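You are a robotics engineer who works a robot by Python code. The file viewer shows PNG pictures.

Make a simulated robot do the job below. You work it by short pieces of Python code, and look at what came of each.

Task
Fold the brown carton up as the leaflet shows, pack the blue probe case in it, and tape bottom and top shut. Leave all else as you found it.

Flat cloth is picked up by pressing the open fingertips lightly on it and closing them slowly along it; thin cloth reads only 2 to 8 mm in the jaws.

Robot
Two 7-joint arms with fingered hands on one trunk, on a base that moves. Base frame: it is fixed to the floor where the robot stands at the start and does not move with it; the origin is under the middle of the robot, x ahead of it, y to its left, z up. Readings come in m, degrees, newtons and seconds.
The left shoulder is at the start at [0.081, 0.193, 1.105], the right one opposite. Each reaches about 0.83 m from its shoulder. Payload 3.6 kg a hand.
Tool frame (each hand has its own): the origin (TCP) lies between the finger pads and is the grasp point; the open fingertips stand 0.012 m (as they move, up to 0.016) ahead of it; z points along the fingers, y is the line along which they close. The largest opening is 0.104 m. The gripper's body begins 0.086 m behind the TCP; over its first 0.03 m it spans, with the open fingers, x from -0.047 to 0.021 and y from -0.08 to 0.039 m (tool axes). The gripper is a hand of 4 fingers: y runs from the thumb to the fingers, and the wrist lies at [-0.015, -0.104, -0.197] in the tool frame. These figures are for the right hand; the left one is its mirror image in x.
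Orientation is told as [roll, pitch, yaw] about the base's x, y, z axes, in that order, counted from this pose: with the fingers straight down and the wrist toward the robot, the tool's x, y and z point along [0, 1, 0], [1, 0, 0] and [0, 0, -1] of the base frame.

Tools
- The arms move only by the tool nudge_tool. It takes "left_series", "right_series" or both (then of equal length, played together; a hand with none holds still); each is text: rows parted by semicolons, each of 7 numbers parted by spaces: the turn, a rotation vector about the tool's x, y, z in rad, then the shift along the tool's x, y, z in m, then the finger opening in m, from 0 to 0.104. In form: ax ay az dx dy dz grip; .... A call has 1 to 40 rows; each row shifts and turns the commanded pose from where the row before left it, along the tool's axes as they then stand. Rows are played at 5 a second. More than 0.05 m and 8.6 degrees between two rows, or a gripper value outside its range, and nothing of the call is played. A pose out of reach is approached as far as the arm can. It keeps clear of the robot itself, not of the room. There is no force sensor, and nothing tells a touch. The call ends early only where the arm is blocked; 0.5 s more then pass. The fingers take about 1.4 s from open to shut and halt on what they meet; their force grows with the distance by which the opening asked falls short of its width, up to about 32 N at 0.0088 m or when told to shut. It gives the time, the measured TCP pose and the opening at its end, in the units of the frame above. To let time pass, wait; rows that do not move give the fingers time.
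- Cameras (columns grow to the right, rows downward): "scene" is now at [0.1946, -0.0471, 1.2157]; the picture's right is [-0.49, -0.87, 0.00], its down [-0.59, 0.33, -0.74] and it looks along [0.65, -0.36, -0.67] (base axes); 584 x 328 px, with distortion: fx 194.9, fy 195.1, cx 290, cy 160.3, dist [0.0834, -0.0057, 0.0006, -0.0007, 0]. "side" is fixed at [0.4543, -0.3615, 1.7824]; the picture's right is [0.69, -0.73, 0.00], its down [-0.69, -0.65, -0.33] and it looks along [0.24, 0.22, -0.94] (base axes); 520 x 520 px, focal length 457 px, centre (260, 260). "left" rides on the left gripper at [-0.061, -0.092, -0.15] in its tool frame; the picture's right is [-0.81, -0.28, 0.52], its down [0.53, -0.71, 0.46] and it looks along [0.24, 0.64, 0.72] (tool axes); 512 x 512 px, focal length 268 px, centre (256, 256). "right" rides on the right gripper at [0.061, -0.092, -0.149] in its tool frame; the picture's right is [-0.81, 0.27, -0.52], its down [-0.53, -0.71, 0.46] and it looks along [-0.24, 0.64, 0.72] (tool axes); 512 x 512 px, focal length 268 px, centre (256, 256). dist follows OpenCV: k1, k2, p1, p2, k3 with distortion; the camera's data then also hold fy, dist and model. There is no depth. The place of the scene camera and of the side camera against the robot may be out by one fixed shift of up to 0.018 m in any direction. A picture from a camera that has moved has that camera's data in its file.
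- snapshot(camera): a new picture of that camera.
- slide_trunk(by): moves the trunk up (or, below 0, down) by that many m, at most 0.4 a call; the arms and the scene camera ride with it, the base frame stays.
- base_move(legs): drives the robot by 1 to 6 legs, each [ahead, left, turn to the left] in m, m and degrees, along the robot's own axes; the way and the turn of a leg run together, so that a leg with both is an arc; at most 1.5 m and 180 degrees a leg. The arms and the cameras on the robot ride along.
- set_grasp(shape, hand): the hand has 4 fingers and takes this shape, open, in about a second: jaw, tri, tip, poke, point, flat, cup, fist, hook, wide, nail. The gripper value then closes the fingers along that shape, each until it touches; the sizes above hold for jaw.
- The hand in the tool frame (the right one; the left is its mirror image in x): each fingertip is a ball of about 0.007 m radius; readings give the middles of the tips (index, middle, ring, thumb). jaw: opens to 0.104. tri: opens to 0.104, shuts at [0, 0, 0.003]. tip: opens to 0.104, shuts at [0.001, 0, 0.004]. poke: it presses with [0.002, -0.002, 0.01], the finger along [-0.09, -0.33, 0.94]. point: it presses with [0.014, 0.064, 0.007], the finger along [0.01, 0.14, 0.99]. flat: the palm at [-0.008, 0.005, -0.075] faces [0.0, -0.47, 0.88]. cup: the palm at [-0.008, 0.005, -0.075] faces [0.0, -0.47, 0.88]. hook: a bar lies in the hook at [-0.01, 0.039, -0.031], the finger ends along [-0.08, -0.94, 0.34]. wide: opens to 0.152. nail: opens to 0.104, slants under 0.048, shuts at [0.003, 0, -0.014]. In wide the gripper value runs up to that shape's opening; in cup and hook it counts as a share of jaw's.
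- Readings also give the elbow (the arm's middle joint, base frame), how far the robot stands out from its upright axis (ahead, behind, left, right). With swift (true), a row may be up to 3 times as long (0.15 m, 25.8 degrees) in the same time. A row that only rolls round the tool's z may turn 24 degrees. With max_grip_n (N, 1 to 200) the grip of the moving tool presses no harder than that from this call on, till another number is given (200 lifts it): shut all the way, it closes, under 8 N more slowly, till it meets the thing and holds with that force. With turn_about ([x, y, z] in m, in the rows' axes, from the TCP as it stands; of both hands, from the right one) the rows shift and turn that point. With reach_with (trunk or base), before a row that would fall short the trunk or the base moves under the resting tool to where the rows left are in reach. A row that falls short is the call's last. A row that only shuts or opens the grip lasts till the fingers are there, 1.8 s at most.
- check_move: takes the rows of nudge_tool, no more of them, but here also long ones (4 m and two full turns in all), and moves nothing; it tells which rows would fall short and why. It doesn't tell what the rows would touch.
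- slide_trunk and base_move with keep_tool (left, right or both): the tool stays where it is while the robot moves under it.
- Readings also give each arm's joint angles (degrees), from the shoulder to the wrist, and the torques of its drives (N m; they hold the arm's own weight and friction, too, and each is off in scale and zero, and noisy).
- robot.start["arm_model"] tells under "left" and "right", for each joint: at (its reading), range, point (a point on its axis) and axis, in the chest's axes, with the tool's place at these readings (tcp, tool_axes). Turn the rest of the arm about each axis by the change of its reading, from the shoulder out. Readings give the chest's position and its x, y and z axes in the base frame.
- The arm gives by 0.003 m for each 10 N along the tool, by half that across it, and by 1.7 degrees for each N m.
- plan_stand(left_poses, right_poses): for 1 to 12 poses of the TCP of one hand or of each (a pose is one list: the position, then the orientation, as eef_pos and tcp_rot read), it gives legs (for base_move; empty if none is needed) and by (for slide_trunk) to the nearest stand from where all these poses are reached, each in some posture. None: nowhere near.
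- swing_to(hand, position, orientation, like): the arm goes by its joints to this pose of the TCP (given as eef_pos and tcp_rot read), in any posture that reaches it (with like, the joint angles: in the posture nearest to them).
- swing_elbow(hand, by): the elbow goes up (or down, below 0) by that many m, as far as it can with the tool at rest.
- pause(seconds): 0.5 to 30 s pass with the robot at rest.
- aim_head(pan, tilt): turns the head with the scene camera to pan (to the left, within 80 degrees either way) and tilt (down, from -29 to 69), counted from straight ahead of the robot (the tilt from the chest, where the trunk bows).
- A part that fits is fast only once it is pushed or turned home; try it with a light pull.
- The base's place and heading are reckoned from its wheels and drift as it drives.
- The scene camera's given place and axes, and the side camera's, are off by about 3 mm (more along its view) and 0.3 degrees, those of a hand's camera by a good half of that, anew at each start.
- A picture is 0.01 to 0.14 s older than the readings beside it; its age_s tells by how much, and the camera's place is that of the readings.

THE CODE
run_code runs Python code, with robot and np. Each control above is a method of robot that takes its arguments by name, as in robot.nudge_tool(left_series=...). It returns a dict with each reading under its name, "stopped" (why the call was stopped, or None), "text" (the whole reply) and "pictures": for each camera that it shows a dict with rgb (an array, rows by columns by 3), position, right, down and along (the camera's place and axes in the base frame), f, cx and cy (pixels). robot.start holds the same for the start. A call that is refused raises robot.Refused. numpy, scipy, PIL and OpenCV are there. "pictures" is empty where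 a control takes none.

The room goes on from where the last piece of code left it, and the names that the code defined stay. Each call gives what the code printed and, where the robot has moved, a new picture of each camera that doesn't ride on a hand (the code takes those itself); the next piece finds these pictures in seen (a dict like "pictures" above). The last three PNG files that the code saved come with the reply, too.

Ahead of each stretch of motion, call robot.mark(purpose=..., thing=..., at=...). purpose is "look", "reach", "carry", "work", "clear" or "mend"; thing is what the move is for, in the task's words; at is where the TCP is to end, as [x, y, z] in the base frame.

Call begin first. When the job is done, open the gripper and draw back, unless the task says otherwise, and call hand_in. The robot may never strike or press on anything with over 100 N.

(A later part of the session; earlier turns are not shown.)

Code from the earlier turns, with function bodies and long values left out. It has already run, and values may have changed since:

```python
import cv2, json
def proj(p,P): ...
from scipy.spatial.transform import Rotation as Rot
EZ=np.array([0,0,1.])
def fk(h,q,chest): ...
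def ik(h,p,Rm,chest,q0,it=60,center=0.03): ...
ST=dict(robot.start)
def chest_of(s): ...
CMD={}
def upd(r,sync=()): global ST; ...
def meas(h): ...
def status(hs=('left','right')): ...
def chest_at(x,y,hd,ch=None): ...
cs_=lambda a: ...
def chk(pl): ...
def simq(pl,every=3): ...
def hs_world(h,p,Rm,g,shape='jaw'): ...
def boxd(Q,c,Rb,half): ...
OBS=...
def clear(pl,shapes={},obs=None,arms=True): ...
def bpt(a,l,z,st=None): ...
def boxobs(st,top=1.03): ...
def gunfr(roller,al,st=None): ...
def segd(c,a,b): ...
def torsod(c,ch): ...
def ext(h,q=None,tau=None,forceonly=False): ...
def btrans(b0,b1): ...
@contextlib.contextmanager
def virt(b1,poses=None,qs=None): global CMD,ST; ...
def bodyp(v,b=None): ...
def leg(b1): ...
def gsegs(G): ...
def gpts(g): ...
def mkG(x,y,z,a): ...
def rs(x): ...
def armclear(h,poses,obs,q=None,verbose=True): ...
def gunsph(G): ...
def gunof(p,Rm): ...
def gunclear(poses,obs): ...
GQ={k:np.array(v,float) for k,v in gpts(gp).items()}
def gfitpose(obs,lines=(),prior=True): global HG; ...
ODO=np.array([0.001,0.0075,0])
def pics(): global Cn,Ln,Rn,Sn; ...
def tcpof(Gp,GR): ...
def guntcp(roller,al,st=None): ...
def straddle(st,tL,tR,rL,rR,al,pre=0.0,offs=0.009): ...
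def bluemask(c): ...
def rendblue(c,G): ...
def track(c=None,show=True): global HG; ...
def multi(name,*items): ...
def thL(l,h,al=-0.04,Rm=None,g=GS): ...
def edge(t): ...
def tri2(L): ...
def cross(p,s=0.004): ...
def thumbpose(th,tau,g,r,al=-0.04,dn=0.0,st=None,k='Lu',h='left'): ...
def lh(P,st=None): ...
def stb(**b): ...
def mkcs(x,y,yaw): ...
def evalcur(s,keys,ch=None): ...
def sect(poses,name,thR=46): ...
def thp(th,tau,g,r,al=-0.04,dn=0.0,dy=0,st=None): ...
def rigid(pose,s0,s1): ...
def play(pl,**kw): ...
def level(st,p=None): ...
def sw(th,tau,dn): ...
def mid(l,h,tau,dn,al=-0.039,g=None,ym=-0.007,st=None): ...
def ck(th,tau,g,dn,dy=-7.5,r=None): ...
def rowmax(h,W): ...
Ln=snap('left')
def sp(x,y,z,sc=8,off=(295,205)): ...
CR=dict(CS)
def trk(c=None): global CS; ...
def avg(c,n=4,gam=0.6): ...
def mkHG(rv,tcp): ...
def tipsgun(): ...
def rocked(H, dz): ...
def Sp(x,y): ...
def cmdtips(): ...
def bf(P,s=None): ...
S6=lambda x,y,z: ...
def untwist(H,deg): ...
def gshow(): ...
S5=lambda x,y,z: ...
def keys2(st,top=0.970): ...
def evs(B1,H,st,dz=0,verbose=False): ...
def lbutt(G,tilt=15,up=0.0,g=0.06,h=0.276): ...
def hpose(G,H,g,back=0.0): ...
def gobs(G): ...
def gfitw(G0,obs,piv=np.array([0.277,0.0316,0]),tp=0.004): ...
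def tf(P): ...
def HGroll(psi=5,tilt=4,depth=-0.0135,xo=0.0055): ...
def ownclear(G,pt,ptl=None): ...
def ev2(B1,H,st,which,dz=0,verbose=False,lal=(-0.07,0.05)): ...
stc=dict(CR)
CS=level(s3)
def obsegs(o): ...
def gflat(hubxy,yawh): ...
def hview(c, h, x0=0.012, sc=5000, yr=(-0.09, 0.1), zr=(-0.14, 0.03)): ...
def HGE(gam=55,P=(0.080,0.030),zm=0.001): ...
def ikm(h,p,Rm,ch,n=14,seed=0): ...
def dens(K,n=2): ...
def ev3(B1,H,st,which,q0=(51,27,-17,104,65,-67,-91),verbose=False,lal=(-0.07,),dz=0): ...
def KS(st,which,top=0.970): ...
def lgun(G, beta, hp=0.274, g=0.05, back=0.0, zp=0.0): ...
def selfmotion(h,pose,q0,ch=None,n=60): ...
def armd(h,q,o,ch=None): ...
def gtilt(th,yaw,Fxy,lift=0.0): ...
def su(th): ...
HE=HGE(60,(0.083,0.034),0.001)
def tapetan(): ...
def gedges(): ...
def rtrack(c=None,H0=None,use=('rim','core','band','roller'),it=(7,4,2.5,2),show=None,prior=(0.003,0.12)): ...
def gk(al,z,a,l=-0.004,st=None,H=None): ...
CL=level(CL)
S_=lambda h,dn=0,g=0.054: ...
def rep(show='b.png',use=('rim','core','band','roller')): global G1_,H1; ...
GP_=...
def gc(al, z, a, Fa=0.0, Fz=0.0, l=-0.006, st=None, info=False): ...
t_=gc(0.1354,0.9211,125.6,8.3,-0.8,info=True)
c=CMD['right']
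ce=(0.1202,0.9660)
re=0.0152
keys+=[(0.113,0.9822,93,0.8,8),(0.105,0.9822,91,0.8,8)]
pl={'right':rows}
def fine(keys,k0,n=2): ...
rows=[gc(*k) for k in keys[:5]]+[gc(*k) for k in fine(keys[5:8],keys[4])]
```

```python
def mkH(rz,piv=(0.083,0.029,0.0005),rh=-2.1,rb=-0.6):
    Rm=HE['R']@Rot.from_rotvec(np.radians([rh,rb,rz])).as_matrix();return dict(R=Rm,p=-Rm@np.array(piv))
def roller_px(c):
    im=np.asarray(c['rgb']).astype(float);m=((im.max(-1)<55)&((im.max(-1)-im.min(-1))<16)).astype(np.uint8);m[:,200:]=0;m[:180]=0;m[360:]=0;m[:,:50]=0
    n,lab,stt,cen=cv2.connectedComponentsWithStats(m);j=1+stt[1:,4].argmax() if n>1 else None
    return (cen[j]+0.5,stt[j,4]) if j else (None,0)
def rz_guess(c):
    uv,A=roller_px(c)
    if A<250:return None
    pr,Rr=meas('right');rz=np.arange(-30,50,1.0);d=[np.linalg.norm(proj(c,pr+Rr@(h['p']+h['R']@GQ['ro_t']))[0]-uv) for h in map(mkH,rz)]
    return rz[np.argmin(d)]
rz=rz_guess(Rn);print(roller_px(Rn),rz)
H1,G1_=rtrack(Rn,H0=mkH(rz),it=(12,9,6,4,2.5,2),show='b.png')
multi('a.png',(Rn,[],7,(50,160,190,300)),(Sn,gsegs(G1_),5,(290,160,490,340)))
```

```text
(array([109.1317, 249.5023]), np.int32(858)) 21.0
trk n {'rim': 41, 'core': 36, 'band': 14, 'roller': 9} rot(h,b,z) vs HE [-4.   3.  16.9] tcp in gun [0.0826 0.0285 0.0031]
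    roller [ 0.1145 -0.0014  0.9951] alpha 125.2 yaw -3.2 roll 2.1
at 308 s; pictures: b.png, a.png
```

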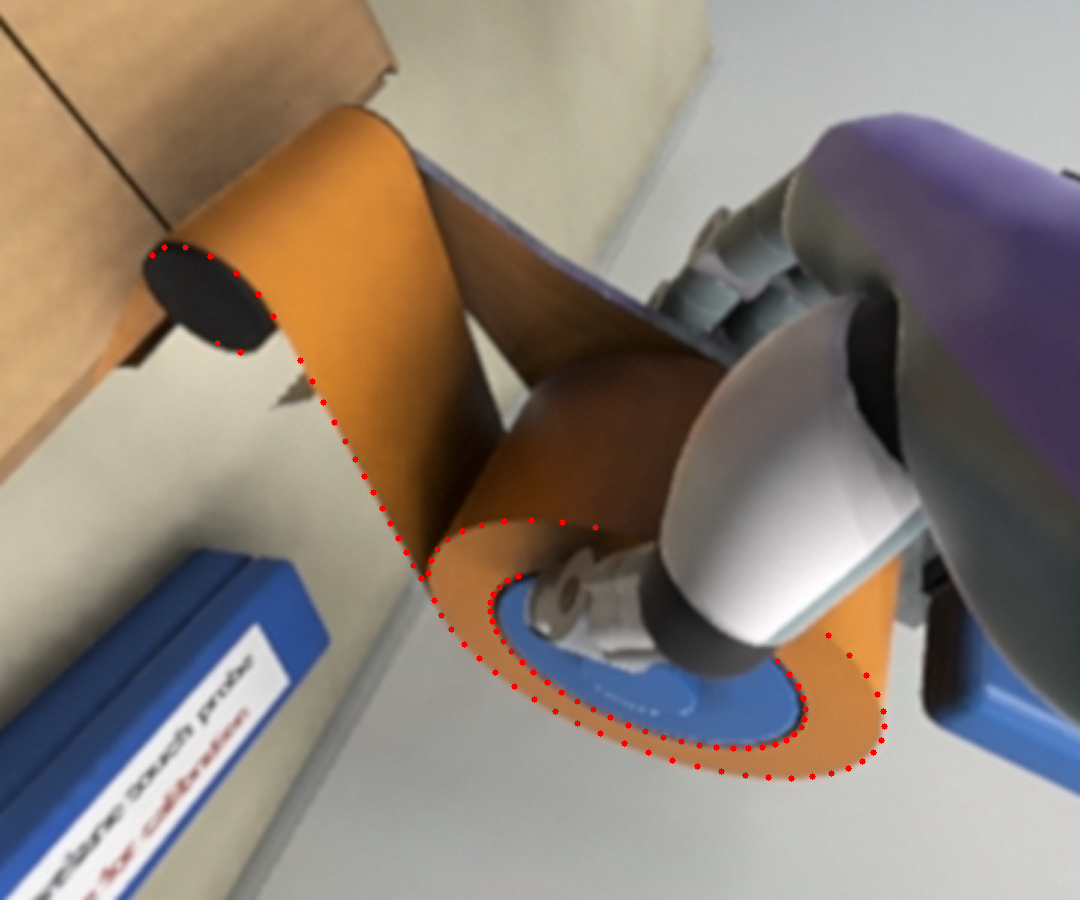

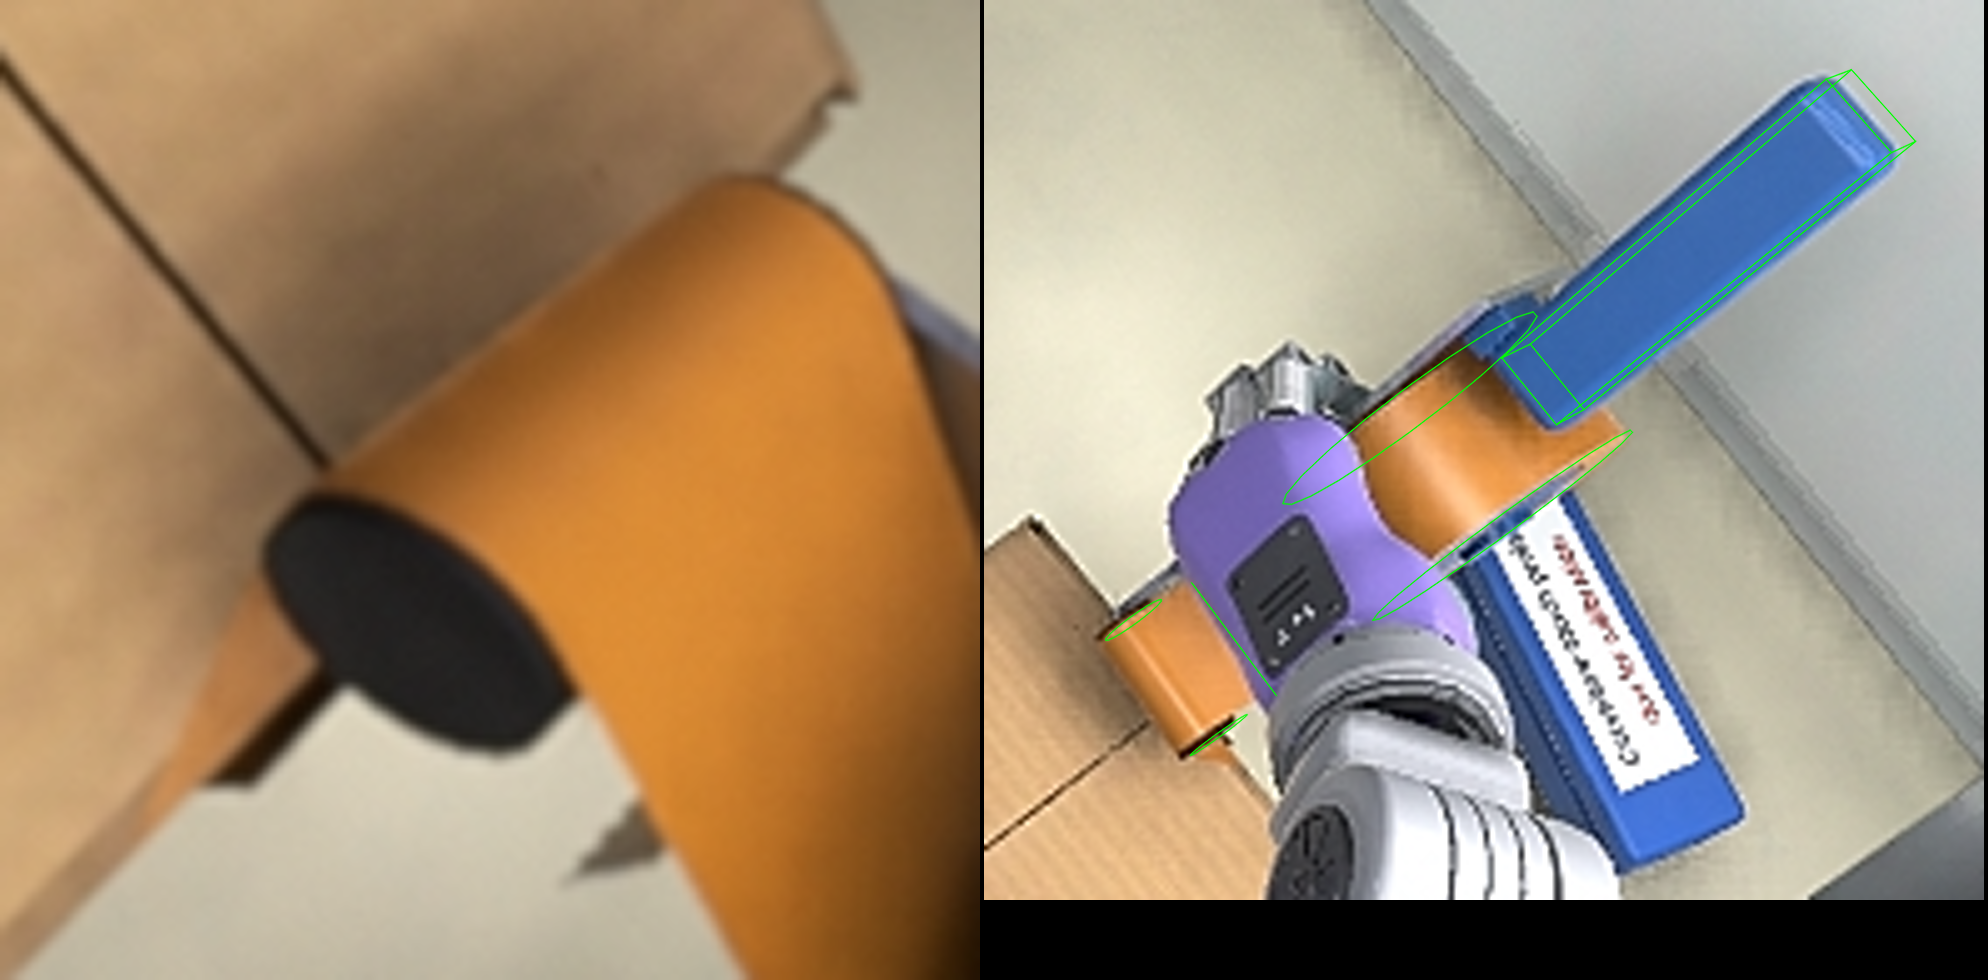

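```python
GP_.update(d0=14.0,rh=-3.5,rb=2.2,piv=np.array([0.0826,0.0285,0.0022]))
t_=gc(0.1145,0.9951,125.2,0,0,info=True);c=CMD['right']
print(CR['R'].T@(t_[0]-c[0]),np.degrees(Rot.from_matrix(t_[1]@c[1].T).as_rotvec()))
k0=(0.1145,0.9951,125.2,0,0)
keys=[(0.116,0.993,119,0,0),(0.117,0.991,113,0,0),(0.118,0.989,107,0,0),(0.118,0.987,101,0,0),(0.117,0.9845,97,0,0),(0.116,0.9822,95,0,1),(0.114,0.9822,94,0.5,4),(0.110,0.9822,93,0.7,6),(0.104,0.9822,93,0.7,6)]
rows=[gc(*k) for k in keys];gc(*keys[-1],info=True)
pl={'right':rows};clear(pl,obs=dict(OBS,box=boxobs(CS,0.97)));simq(pl,4);ok=chk(pl)
```

```text
M 0.17 de 17.0
[0.0001 0.0017 0.0025] [-1.6628 -0.0211  2.3124]
M 0.20 de 17.5
  clear ('l', 'r') 0.030 row 8 sphere (19, 24)
right 0 [ 0.757 -0.324  1.053] e 0.000 m 31 [ 70.  52. -41. 113.  85. -55. -78.] el [ 0.35 -0.51  1.11] wr [ 0.61 -0.41  1.2 ]
right 4 [ 0.731 -0.32   1.065] e 0.000 m 18 [ 53.  62. -36. 126.  75. -31. -84.] el [ 0.28 -0.52  1.1 ] wr [ 0.54 -0.4   1.16]
right 8 [ 0.713 -0.317  1.063] e 0.000 m 14 [ 47.  67. -37. 130.  70. -20. -84.] el [ 0.26 -0.52  1.12] wr [ 0.52 -0.4   1.13]
check 9 rows: every row is in reach
right fingertips at the last pose, as now bent (base frame): [[0.717, -0.287, 1.055], [0.722, -0.287, 1.071], [0.722, -0.288, 1.088], [0.71, -0.349, 1.061]]
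at 308 s; pictures: scene, side
```

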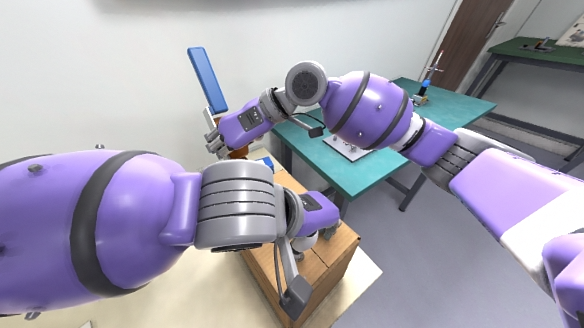

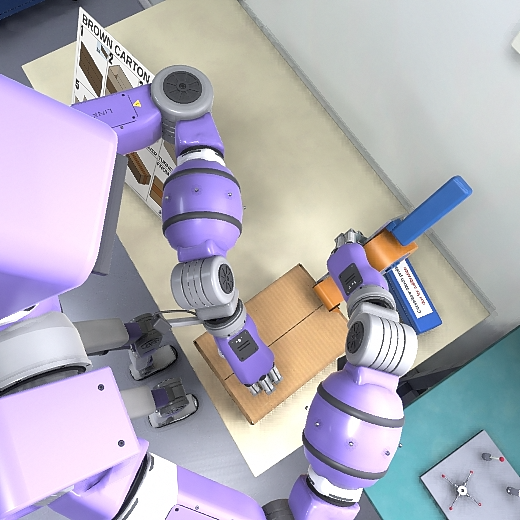

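```python
def rep(show='b.png',use=('rim','core','band','roller')):
    global H1,G1_
    pics();R_=CR['R'].T
    print('F left',(R_@ext('left',forceonly=True)).round(1),'right',(R_@ext('right',forceonly=True)).round(1),'err mm L',(R_@(meas('left')[0]-CMD['left'][0])*1000).round(1),'R',(R_@(meas('right')[0]-CMD['right'][0])*1000).round(1),'gap',ST['right_finger_gap'],'t',ST['t'])
    rz=rz_guess(Rn);cur=np.degrees(Rot.from_matrix(HE['R'].T@H1['R']).as_rotvec())
    H0=H1 if rz is None or abs(rz-2-cur[2])<4 else mkH(rz-2,rh=cur[0],rb=cur[1])
    H1,G1_=rtrack(Rn,H0=H0,use=use,it=(11,8,5,3,2),show=show)
robot.mark(purpose='work',thing='tape',at=[float(v) for v in rows[-1][0]])
r=play({'right':rows[:8]});rep()
multi('a.png',(Ln,[],3,(40,330,260,512)),(Sn,[],6,(270,240,390,360)))
```

```text
F left [ 1.2  1.  18.5] right [-0.9  1.4 -4.3] err mm L [ 1.5 -3.7  8.8] R [-0.9  0.5  1.3] gap 0.0392 t 310.5
trk n {'rim': 39, 'core': 36, 'band': 14, 'roller': 7} rot(h,b,z) vs HE [-3.4  0.4 15.1] tcp in gun [0.0823 0.0289 0.0018]
    roller [ 0.1138 -0.0075  0.9819] alpha 90.3 yaw 0.0 roll -1.6
at 310 s; pictures: scene, side, b.png, a.png
```

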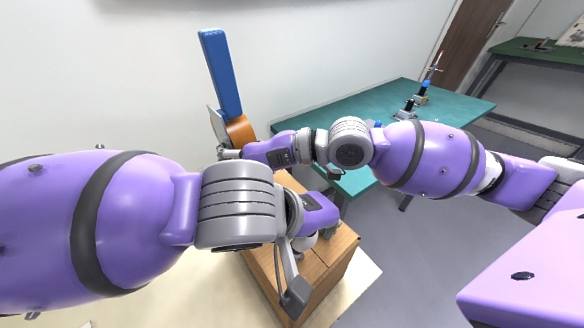

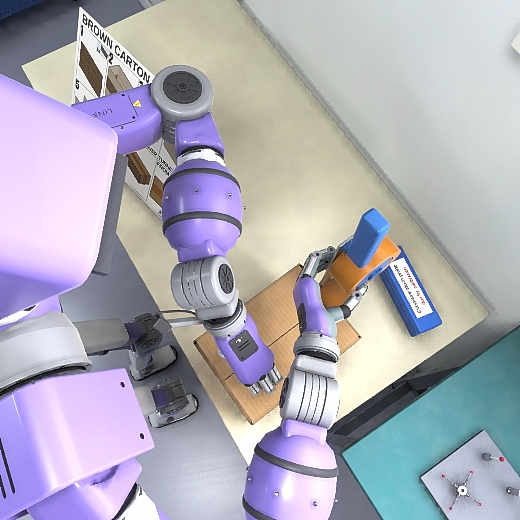

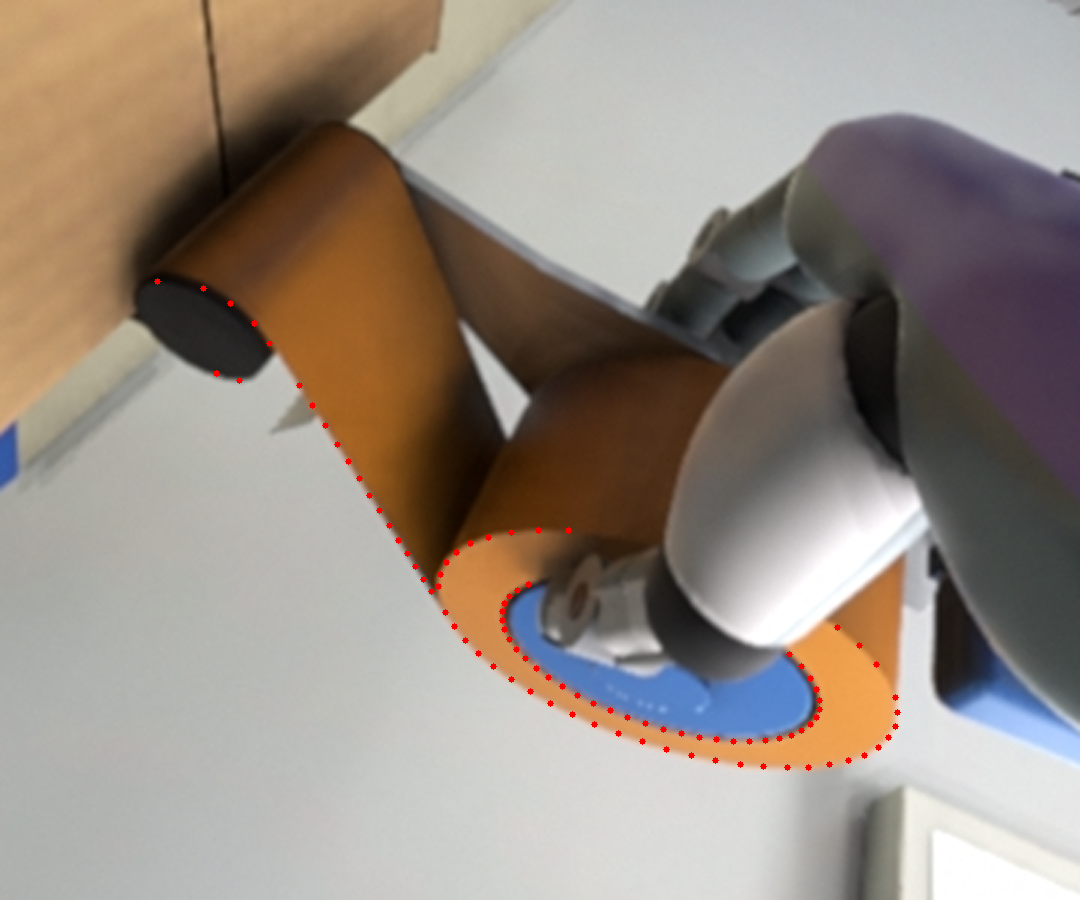

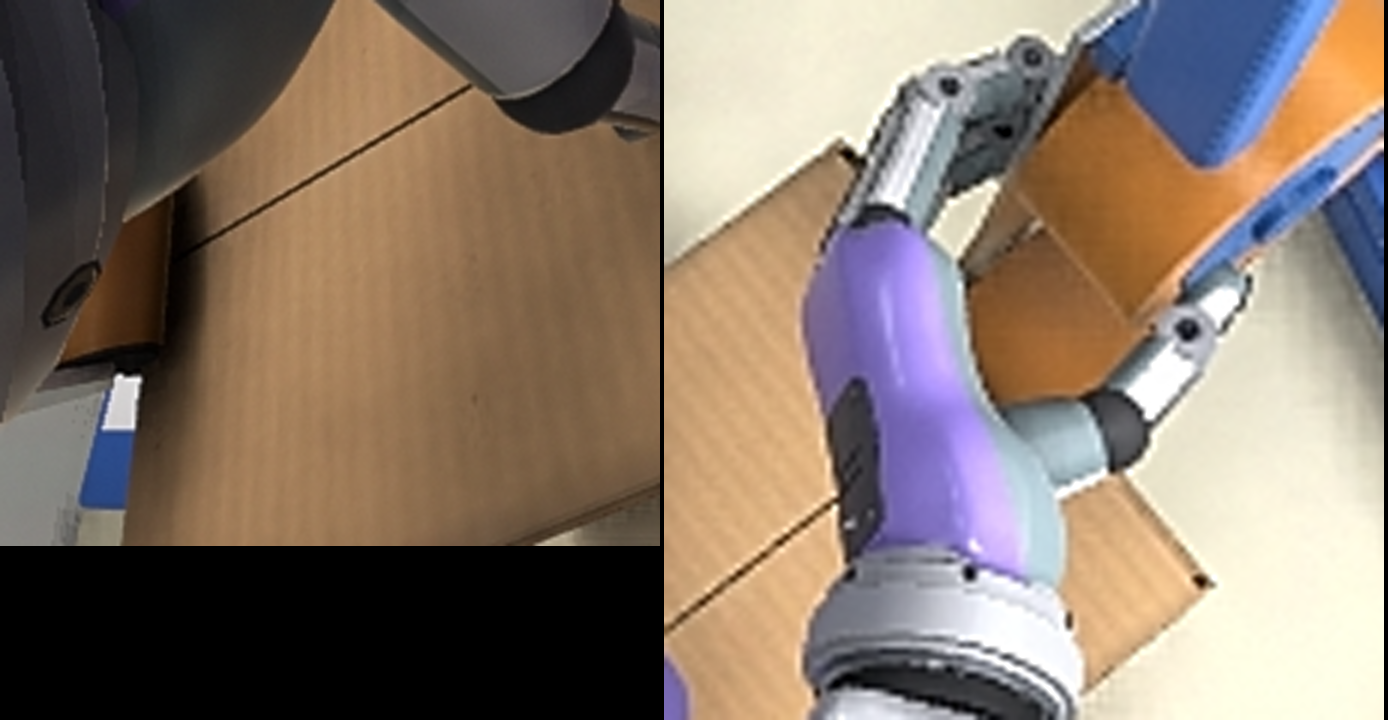

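```python
GP_.update(rb=1.0,rh=-3.4,d0=14.2)
ZT=0.9785
keys=[(0.111,0.9803,92,0.7,6),(0.109,ZT,91,0.7,6),(0.103,ZT,91,0.7,6)]
rows=[gc(*k) for k in keys]
r=play({'right':rows});rep(show=None)
multi('a.png',(Ln,[],3,(40,330,260,512)),(Rn,[],4,(20,120,200,300)))
```

```text
F left [ 1.4  2.1 19.2] right [ 0.6  2.4 -1.8] err mm L [ 1.4 -3.7  8.8] R [-0.9  1.   2. ] gap 0.0392 t 311.3
trk n {'rim': 38, 'core': 35, 'band': 14, 'roller': 8} rot(h,b,z) vs HE [-3.  -0.8 16.2] tcp in gun [0.0809 0.028  0.0022]
    roller [ 0.1058 -0.0074  0.981 ] alpha 89.7 yaw 0.4 roll -1.6
at 311 s; pictures: scene, side, a.png
```

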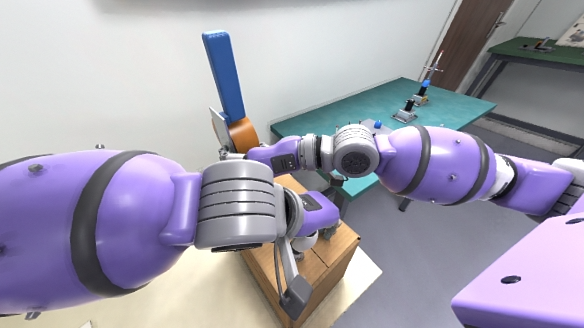

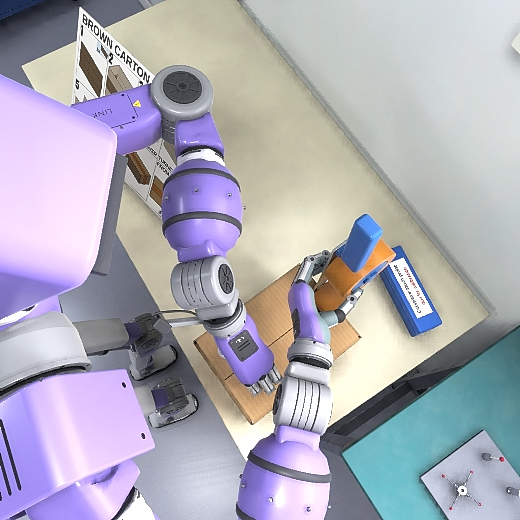

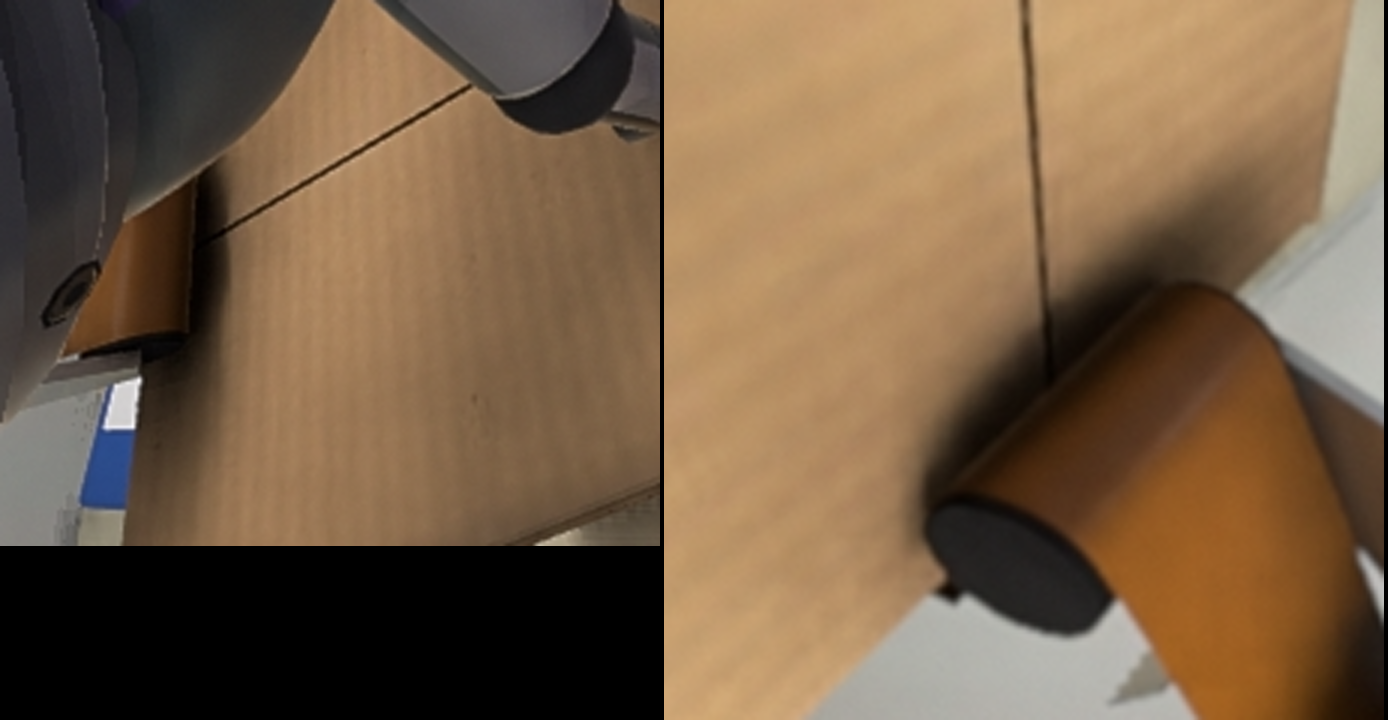

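```python
def nearkeys(aw=28):
    return [(0.098,ZT,90,0.7,7),(0.06,ZT,84,0.7,8),(0.02,ZT,80,0.7,8),(-0.03,ZT,76,0.7,8),(-0.075,ZT,70,0.7,8),(-0.112,ZT,60,0.7,8),(-0.128,0.975,48,-3,5),(-0.1335,0.962,36,-6,0.6),(-0.1335,0.94,aw+2,-7,0.7),(-0.1335,0.91,aw,-7,0.7),(-0.137,0.908,42,0,0),(-0.137,0.908,58,0,0)]
def ev4(B1,keys,q0=None,verbose=False,lal=(-0.079,0.03),dz=0):
    ch=chest_at(*B1);ch=(ch[0],ch[1]+[0,0,dz]);q=np.array(ST['right_joint angles'] if q0 is None else q0,float);E=[];M=[];D=[];EL=[];CL_=[];OW=[]
    for i,k in enumerate(keys):
        p,Rm,_=gc(*k);Gp,GR=gunfr(bpt(k[0],0,k[1],CR),k[2],CR);q,e,m,pt=ik('right',p,Rm,ch,q,40 if i==0 else 18);E.append(e);M.append(m);EL.append(q[3])
        he=Gp+GR@[0.293,0.032,0];D.append(min(torsod(he,ch)[0],torsod(pt[5],ch)[0]-0.04,torsod(pt[3],ch)[0]-0.02))
        c=np.linspace(pt[5],pt[3],6);CL_.append(min((boxd(c,*o)-0.06).min() for o in (boxobs(CR,0.97),OBS['table'],OBS['teal'])));OW.append(ownclear(dict(p=Gp,R=GR),pt))
        if verbose:print(k[:3],p.round(3),'e %.3f m %.0f'%(e,m),q.round(),'el',pt[3].round(2),'wr',pt[5].round(2),'torso %.2f box %.3f own %.3f'%(D[-1],CL_[-1],OW[-1]))
    ML=[];ql=np.array([100.,10,-88,96,74,-55,10]);LE=[]
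    for al in lal:
        p,Rm,g=mid(0,0.01,0,0,al,0.054,0,stc);ql,e,m,pt=ik('left',p,Rm,ch,ql,24);E.append(e);ML.append(m);LE.append(ql[3])
        if verbose:print('left',al,ql.round(),'e %.3f'%e,'el',pt[3].round(2),'wr',pt[5].round(2))
    return np.array([max(E),min(M),min(EL),min(D),min(CL_),min(OW),min(ML),min(LE)])
R2=[]
for alb in (-0.52,-0.57,-0.62):
  for lb in (0.08,0.14,0.20,0.26):
    for hd in (-40,-30,-20):
        b=bpt(alb,lb,0,CR);v=ev4((b[0],b[1],hd),nearkeys())
        if v[0]<0.002: R2.append((alb,lb,hd,v))
for a in sorted(R2,key=lambda a:-min(a[3][1],a[3][6],a[3][2]-25,a[3][7]-25))[:12]: print(a[:3],a[3].round(3))
```

```text
(-0.57, 0.14, -30) [ 0.    17.439 63.464  0.233  0.076  0.139 44.876 66.999]
(-0.57, 0.08, -30) [ 0.    16.304 64.769  0.207  0.076  0.146 38.561 74.324]
(-0.57, 0.14, -40) [ 0.    15.191 45.893  0.232  0.076  0.162 35.988 79.109]
(-0.52, 0.14, -40) [ 0.    14.867 69.409  0.195  0.076  0.115 25.231 93.559]
(-0.57, 0.08, -40) [ 0.    13.853 48.007  0.208  0.076  0.168 30.496 84.839]
(-0.52, 0.08, -40) [ 0.    13.481 70.854  0.165  0.076  0.122 19.449 98.992]
(-0.62, 0.08, -30) [ 0.    14.845 37.344  0.251  0.076  0.191 43.775 53.736]
(-0.57, 0.14, -20) [ 0.    11.333 76.57   0.236  0.076  0.118 33.871 50.731]
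(-0.57, 0.08, -20) [ 0.    10.09  77.748  0.208  0.076  0.124 44.292 60.742]
(-0.62, 0.14, -30) [ 0.    16.71  34.88   0.273  0.076  0.186 41.339 43.339]
(-0.52, 0.14, -30) [ 0.     8.796 81.599  0.197  0.076  0.093 33.515 83.46 ]
(-0.52, 0.2, -20) [ 0.     7.667 88.619  0.245  0.076  0.081 30.72  59.922]
at 311 s; pictures: none, as the robot has not moved
```

```python
b=bpt(-0.575,0.14,0,CR);B2=(b[0],b[1],-30.0);lg=leg(B2);print(B2,lg)
pre={h:meas(h) for h in('left','right')};cmd_pre={h:list(CMD[h]) for h in CMD}
robot.mark(purpose='work',thing='tape',at=[float(v) for v in pre['right'][0]])
r=upd(robot.base_move(legs=[lg],keep_tool='both'),('left','right'))
print(r['text'][:400]);status()
for h in pre: print(h,(CR['R'].T@(meas(h)[0]-pre[h][0])*1000).round(1))
rep(show=None)
multi('a.png',(Ln,[],2,(40,200,512,512)),(Rn,[],4,(20,120,200,300)))
```

```text
(np.float64(0.03320981366956003), np.float64(-0.05718752678605579), -30.0) [-0.22516044717973963, -0.1399454252916257, -9.7]
t: 317.4
left_eef_pos: [0.4965, -0.2936, 0.9796]
left_tcp_rot: [0.1, -0.1, -99.4]
left_finger_gap: 0.0507
left_shape: jaw
left_fingertips: [[-0.0052, 0.0317, 0.0028], [0.0119, 0.0339, 0.0033], [0.0272, 0.0342, -0.0006], [-0.0001, -0.033, 0.0029]]
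left_joint angles: [105.3, 38.1, -89.7, 94.6, 93.8, -50.4, -16.4]
left_joint torques: [8.87, -0.06, -0.59, 1.57, -0.4, -0.74, -0.06]
left_elbow: [0.4838,
left pos [ 0.4965 -0.2936  0.9796] rpy [  0.1  -0.1 -99.4] err mm [0. 0. 0.] deg [0. 0. 0.] gap 0.0507
   q [105.3, 38.1, -89.7, 94.6, 93.8, -50.4, -16.4] tau [8.87, -0.06, -0.59, 1.57, -0.4, -0.74, -0.06]
right pos [ 0.7036 -0.3174  1.0631] rpy [-76.1   1.4  83.6] err mm [0. 0. 0.] deg [0. 0. 0.] gap 0.0395
   q [82.3, 5.2, -46.8, 56.8, 92.2, -35.2, -132.5] tau [23.39, -3.28, 7.39, 4.9, 0.81, 1.28, -0.07]
t 317.4 base [0.032, -0.0642, -30.0] chest [0.0589, -0.0808, 1.2372] [0.8007, -0.4642, -0.3786]
left [-2.9 -2.  -1. ]
right [-4.2 -3.2  1.1]
F left [-0.4  2.5 17.3] right [-2.5 -0.7 -1.5] err mm L [0. 0. 0.] R [0. 0. 0.] gap 0.0395 t 317.4
trk n {'rim': 38, 'core': 36, 'band': 14, 'roller': 8} rot(h,b,z) vs HE [-3.2  1.1 17.5] tcp in gun [0.0816 0.0268 0.0029]
    roller [ 0.1003 -0.0088  0.9822] alpha 91.4 yaw 0.0 roll 0.1
at 317 s; pictures: scene, side, a.png
```

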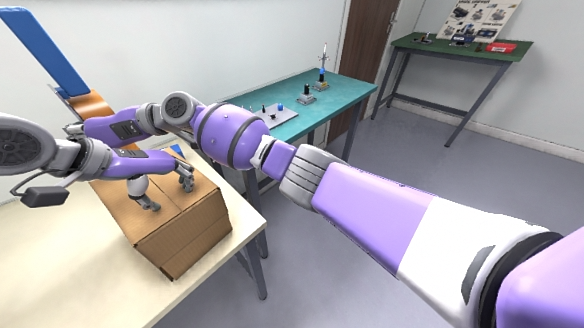

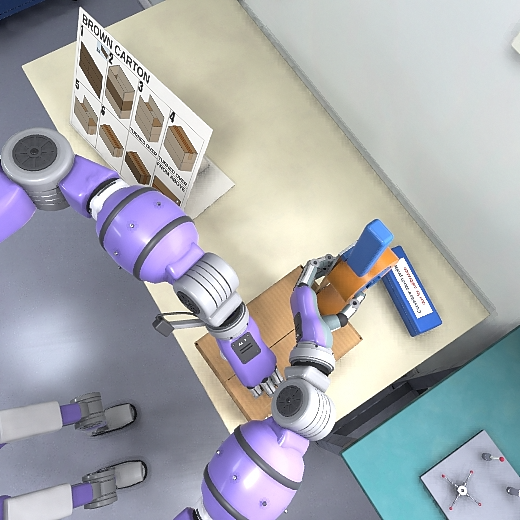

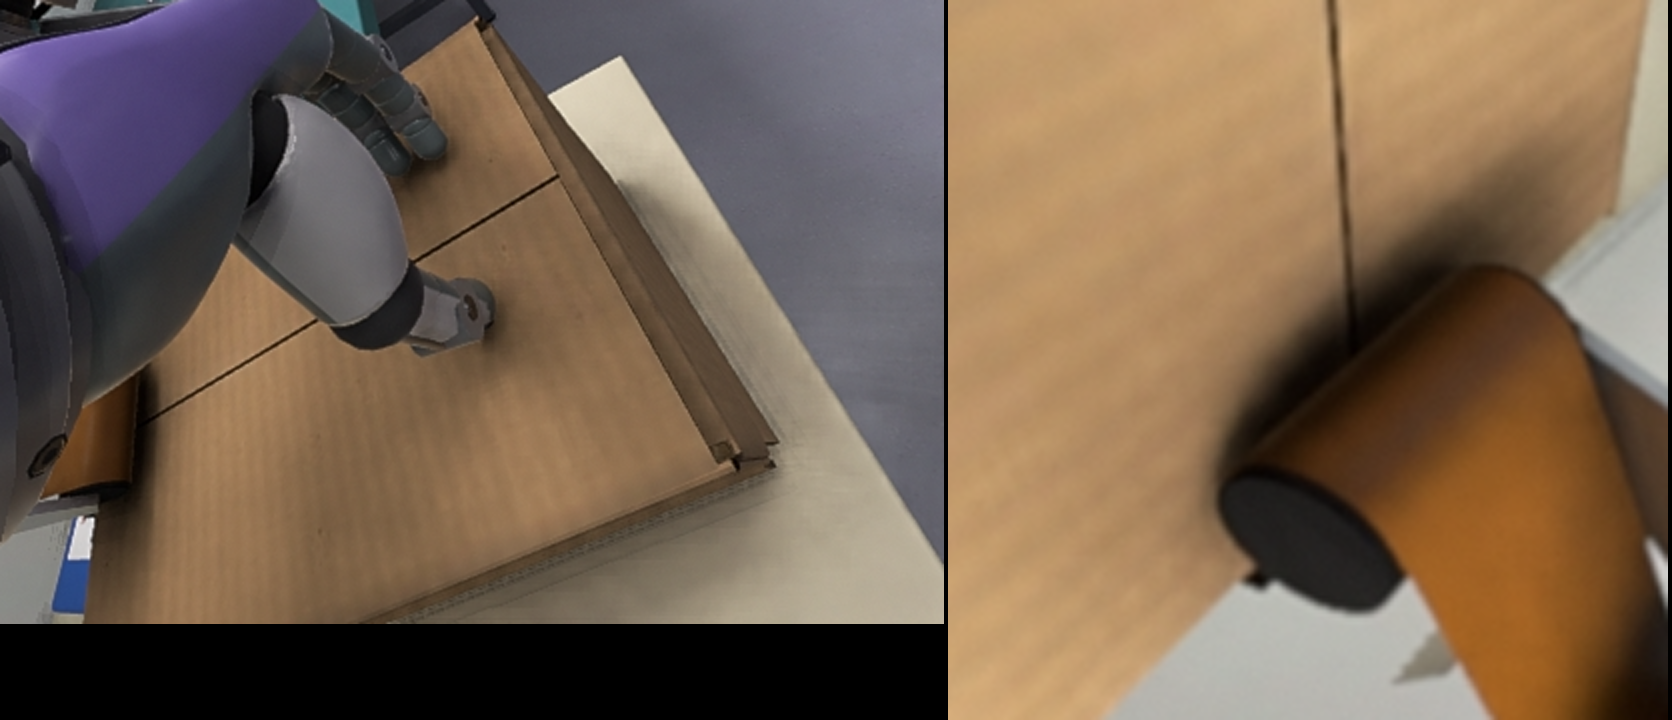

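```python
sh=CR['R']@np.array([-0.003,-0.002,0]);CR=dict(CR,p=CR['p']+sh);CL=dict(CL,p=CL['p']+sh);CS=dict(CS,p=CS['p']+sh);stc=dict(CR)
ODO=ODO+CR['R']@np.array([-0.0042,0.0022,0])
GP_.update(d0=15.0,rh=-3.2,rb=0.5,piv=np.array([0.082,0.0278,0.0025]),cv=0.0008)
print(ST['right_elbow'],ST['left_elbow'])
ch=chest_of(ST);q=np.array(ST['right_joint angles']);pt=fk('right',q,ch)[2];print([bf(p_) for p_ in pt[3:]])
c,r_=hs_world('left',*CMD['left'])
print('forearm-left hand',(segd(c,pt[4],pt[5])-r_-0.062).min(),'wrist',(segd(c,pt[5],pt[6])-r_-0.048).min())
t_=gc(0.1033,0.9822,91.4,0,2.8,l=-0.0068,info=True);cm=CMD['right'];print(CR['R'].T@(t_[0]-cm[0]),np.degrees(Rot.from_matrix(t_[1]@cm[1].T).as_rotvec()))
ZT=0.981
rows=[gc(*k) for k in fine(nearkeys(),(0.1033,0.9822,91,0,3),3)]
pl={'right':rows};simq(pl,4);chk(pl)
```

```text
[0.22, -0.4033, 1.0885] [0.4838, 0.0914, 1.1964]
[array([-0.3328, -0.1694,  1.0909]), array([-0.2363, -0.1655,  1.088 ]), array([-0.0501, -0.1188,  1.1265]), array([-0.0093, -0.0836,  1.1152])]
forearm-left hand 0.023384096339954974 wrist 0.013625519076864705
M 0.14 de 17.5
[ 0.0025 -0.0003  0.0017] [ 0.5005 -0.0153 -0.0027]
right 0 [ 0.703 -0.317  1.064] e 0.000 m 28 [  81.    5.  -46.   57.   92.  -35. -133.] el [ 0.22 -0.4   1.09] wr [ 0.5  -0.4   1.12]
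right 4 [ 0.668 -0.311  1.062] e 0.000 m 34 [  75.   11.  -47.   72.   87.  -30. -129.] el [ 0.18 -0.42  1.06] wr [ 0.46 -0.39  1.11]
right 8 [ 0.607 -0.301  1.064] e 0.000 m 46 [  69.   23.  -52.   92.   79.  -21. -117.] el [ 0.13 -0.46  1.04] wr [ 0.4  -0.38  1.1 ]
right 12 [ 0.534 -0.289  1.065] e 0.000 m 34 [ 63.  34. -55. 110.  60. -14. -98.] el [ 0.07 -0.48  1.03] wr [ 0.33 -0.37  1.08]
right 16 [ 0.465 -0.277  1.064] e 0.000 m 22 [ 50.  41. -53. 122.  43.  -7. -92.] el [-0.   -0.49  1.02] wr [ 0.26 -0.36  1.06]
right 20 [ 0.415 -0.269  1.054] e 0.000 m 25 [ 40.  43. -55. 119.  25.  18. -94.] el [-0.04 -0.47  1.  ] wr [ 0.22 -0.35  0.99]
right 24 [ 0.393 -0.265  1.027] e 0.000 m 42 [ 35.  36. -54. 102.   8.  45. -96.] el [-0.04 -0.44  0.97] wr [ 0.23 -0.35  0.9 ]
right 28 [ 0.387 -0.264  0.987] e 0.000 m 52 [ 32.  29. -50.  90.  -0.  58. -96.] el [-0.03 -0.4   0.95] wr [ 0.23 -0.35  0.85]
right 32 [ 0.398 -0.266  0.987] e 0.000 m 38 [ 28.  36. -48. 106.   0.  33. -82.] el [-0.07 -0.42  0.97] wr [ 0.21 -0.35  0.91]
right 35 [ 0.42  -0.269  0.996] e 0.000 m 28 [ 34.  41. -51. 116.   3.  13. -70.] el [-0.06 -0.45  0.99] wr [ 0.21 -0.35  0.96]
check 36 rows: every row is in reach
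right fingertips at the last pose, as now bent (base frame): [[0.43, -0.243, 0.988], [0.426, -0.242, 1.004], [0.419, -0.24, 1.018], [0.42, -0.304, 0.994]]
at 317 s; pictures: scene, side
```

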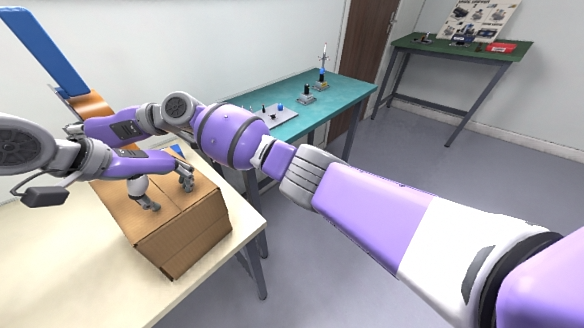

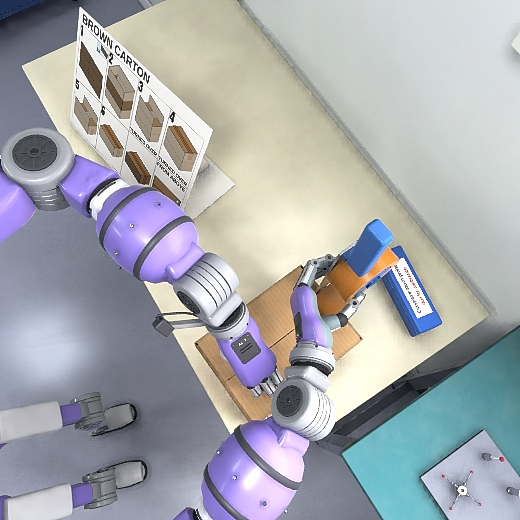

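```python
ZT=0.977;GP_['bias']=np.array([0.0,0.0,0.0])
cl=CMD['left'];Lr=[(cl[0]-[0,0,0.007],cl[1],0.054)]*3
keys=[(0.101,0.979,90,0.5,5),(0.097,ZT,88,0.7,7),(0.092,ZT,87,0.7,8)]
rows=[gc(*k) for k in keys];gc(*keys[-1],info=True)
robot.mark(purpose='work',thing='tape',at=[float(v) for v in rows[-1][0]])
r=play({'left':Lr,'right':rows});rep(show=None)
multi('a.png',(Ln,[],4,(30,340,180,512)),(Rn,[],4,(20,120,200,300)))
```

```text
M 0.17 de 18.0
F left [-0.5  2.3 15.4] right [-2.1  0.1  2.4] err mm L [ 2.4 -1.2  5.9] R [-0.7 -1.3  0.1] gap 0.0395 t 318.4
trk n {'rim': 39, 'core': 36, 'band': 14, 'roller': 9} rot(h,b,z) vs HE [-2.6  0.4 26.8] tcp in gun [0.0804 0.0261 0.0021]
    roller [ 0.0805 -0.0074  0.9803] alpha 95.8 yaw 0.4 roll -0.2
at 318 s; pictures: scene, side, a.png
```

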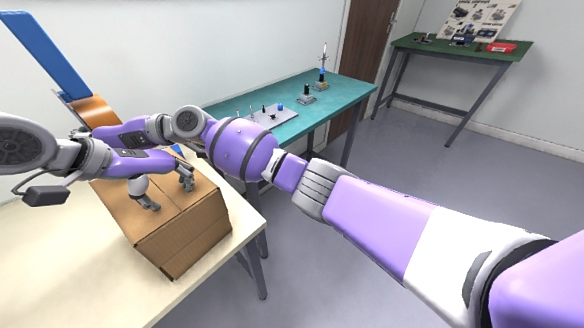

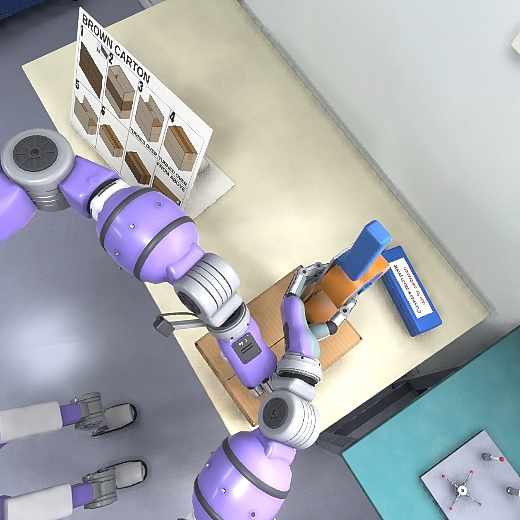

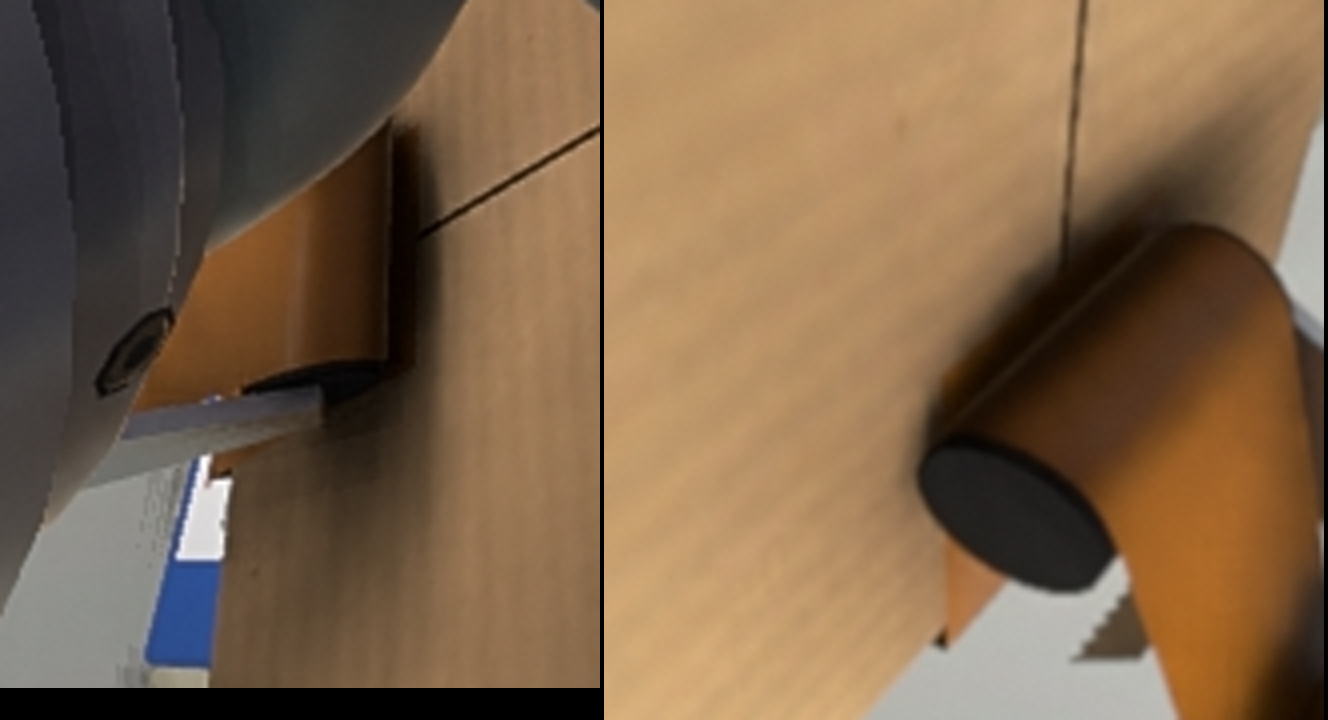

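```python
GP_.update(d0=21.8,rh=-2.8,rb=0.4,piv=np.array([0.0812,0.027,0.0022]))
t_=gc(0.0805,0.9803,95.8,0,6.8,info=True);cm=CMD['right'];print(CR['R'].T@(t_[0]-cm[0]),np.degrees(Rot.from_matrix(t_[1]@cm[1].T).as_rotvec()))
def camclr(P):
    p,Rm,_=P;c,r_=hs_world('right',p,Rm,0.05);d=boxd(c,*boxobs(CS,0.970))-r_;return round(float(d.min()),3),int(d.argmin())
for a in (90,85,82,79): print(a,camclr(gc(0.07,0.978,a,0.5,7)))
```

```text
M 0.32 de 27.3
[ 0.0003 -0.0003 -0.001 ] [ 0.3053 -0.63   -0.3113]
90 (0.023, 26)
85 (0.016, 26)
82 (0.011, 26)
79 (0.007, 26)
at 318 s; pictures: none, as the robot has not moved
```

```python
ZT=0.9812
cl=CMD['left'];pL=meas('left')[0];ay_=CR['R'][:,1];ax0=CR['R'][:,0]
Lw=[(pL+[0,0,0.002],cl[1],0.054),(pL+[0,0,0.012]+0.008*ay_,cl[1],0.054),(pL+[0,0,0.02]+0.035*ay_,cl[1],0.054),(pL+[0,0,0.03]+0.07*ay_+0.005*ax0,cl[1],0.054),(pL+[0,0,0.04]+0.105*ay_+0.015*ax0,cl[1],0.054),(pL+[0,0,0.048]+0.135*ay_+0.03*ax0,cl[1],0.054),(pL+[0,0,0.052]+0.155*ay_+0.045*ax0,cl[1],0.054)]
keys=[(0.0805,ZT,95.5,0,6.8),(0.0805,ZT,94,0,7),(0.080,ZT,92,0.3,7),(0.078,ZT,89,0.5,7.3),(0.075,ZT,86,0.5,7.6),(0.071,ZT,84,0.5,8),(0.065,ZT,83,0.5,8)]
pl={'left':Lw,'right':[gc(*k) for k in keys]};clear(pl,obs={})
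robot.mark(purpose='work',thing='tape',at=[float(v) for v in pl['right'][-1][0]])
r=play(pl);rep(show=None)
multi('a.png',(Ln,[],2,(30,150,512,512)),(Rn,[],3,(20,60,260,300)))
```

```text
clear ('l', 'r') -0.009 row 0 sphere (19, 24)
F left [0.5 0.6 0.6] right [-5.1 -2.3  5. ] err mm L [ 2.2 -0.5 -0.3] R [ 1.5 -1.9 -0.7] gap 0.0395 t 320.4
trk n {'rim': 40, 'core': 36, 'band': 14, 'roller': 10} rot(h,b,z) vs HE [-2.3  0.4 30.3] tcp in gun [0.0802 0.0285 0.001 ]
    roller [ 0.056  -0.007   0.9809] alpha 89.2 yaw 0.6 roll -0.0
at 320 s; pictures: scene, side, a.png
```

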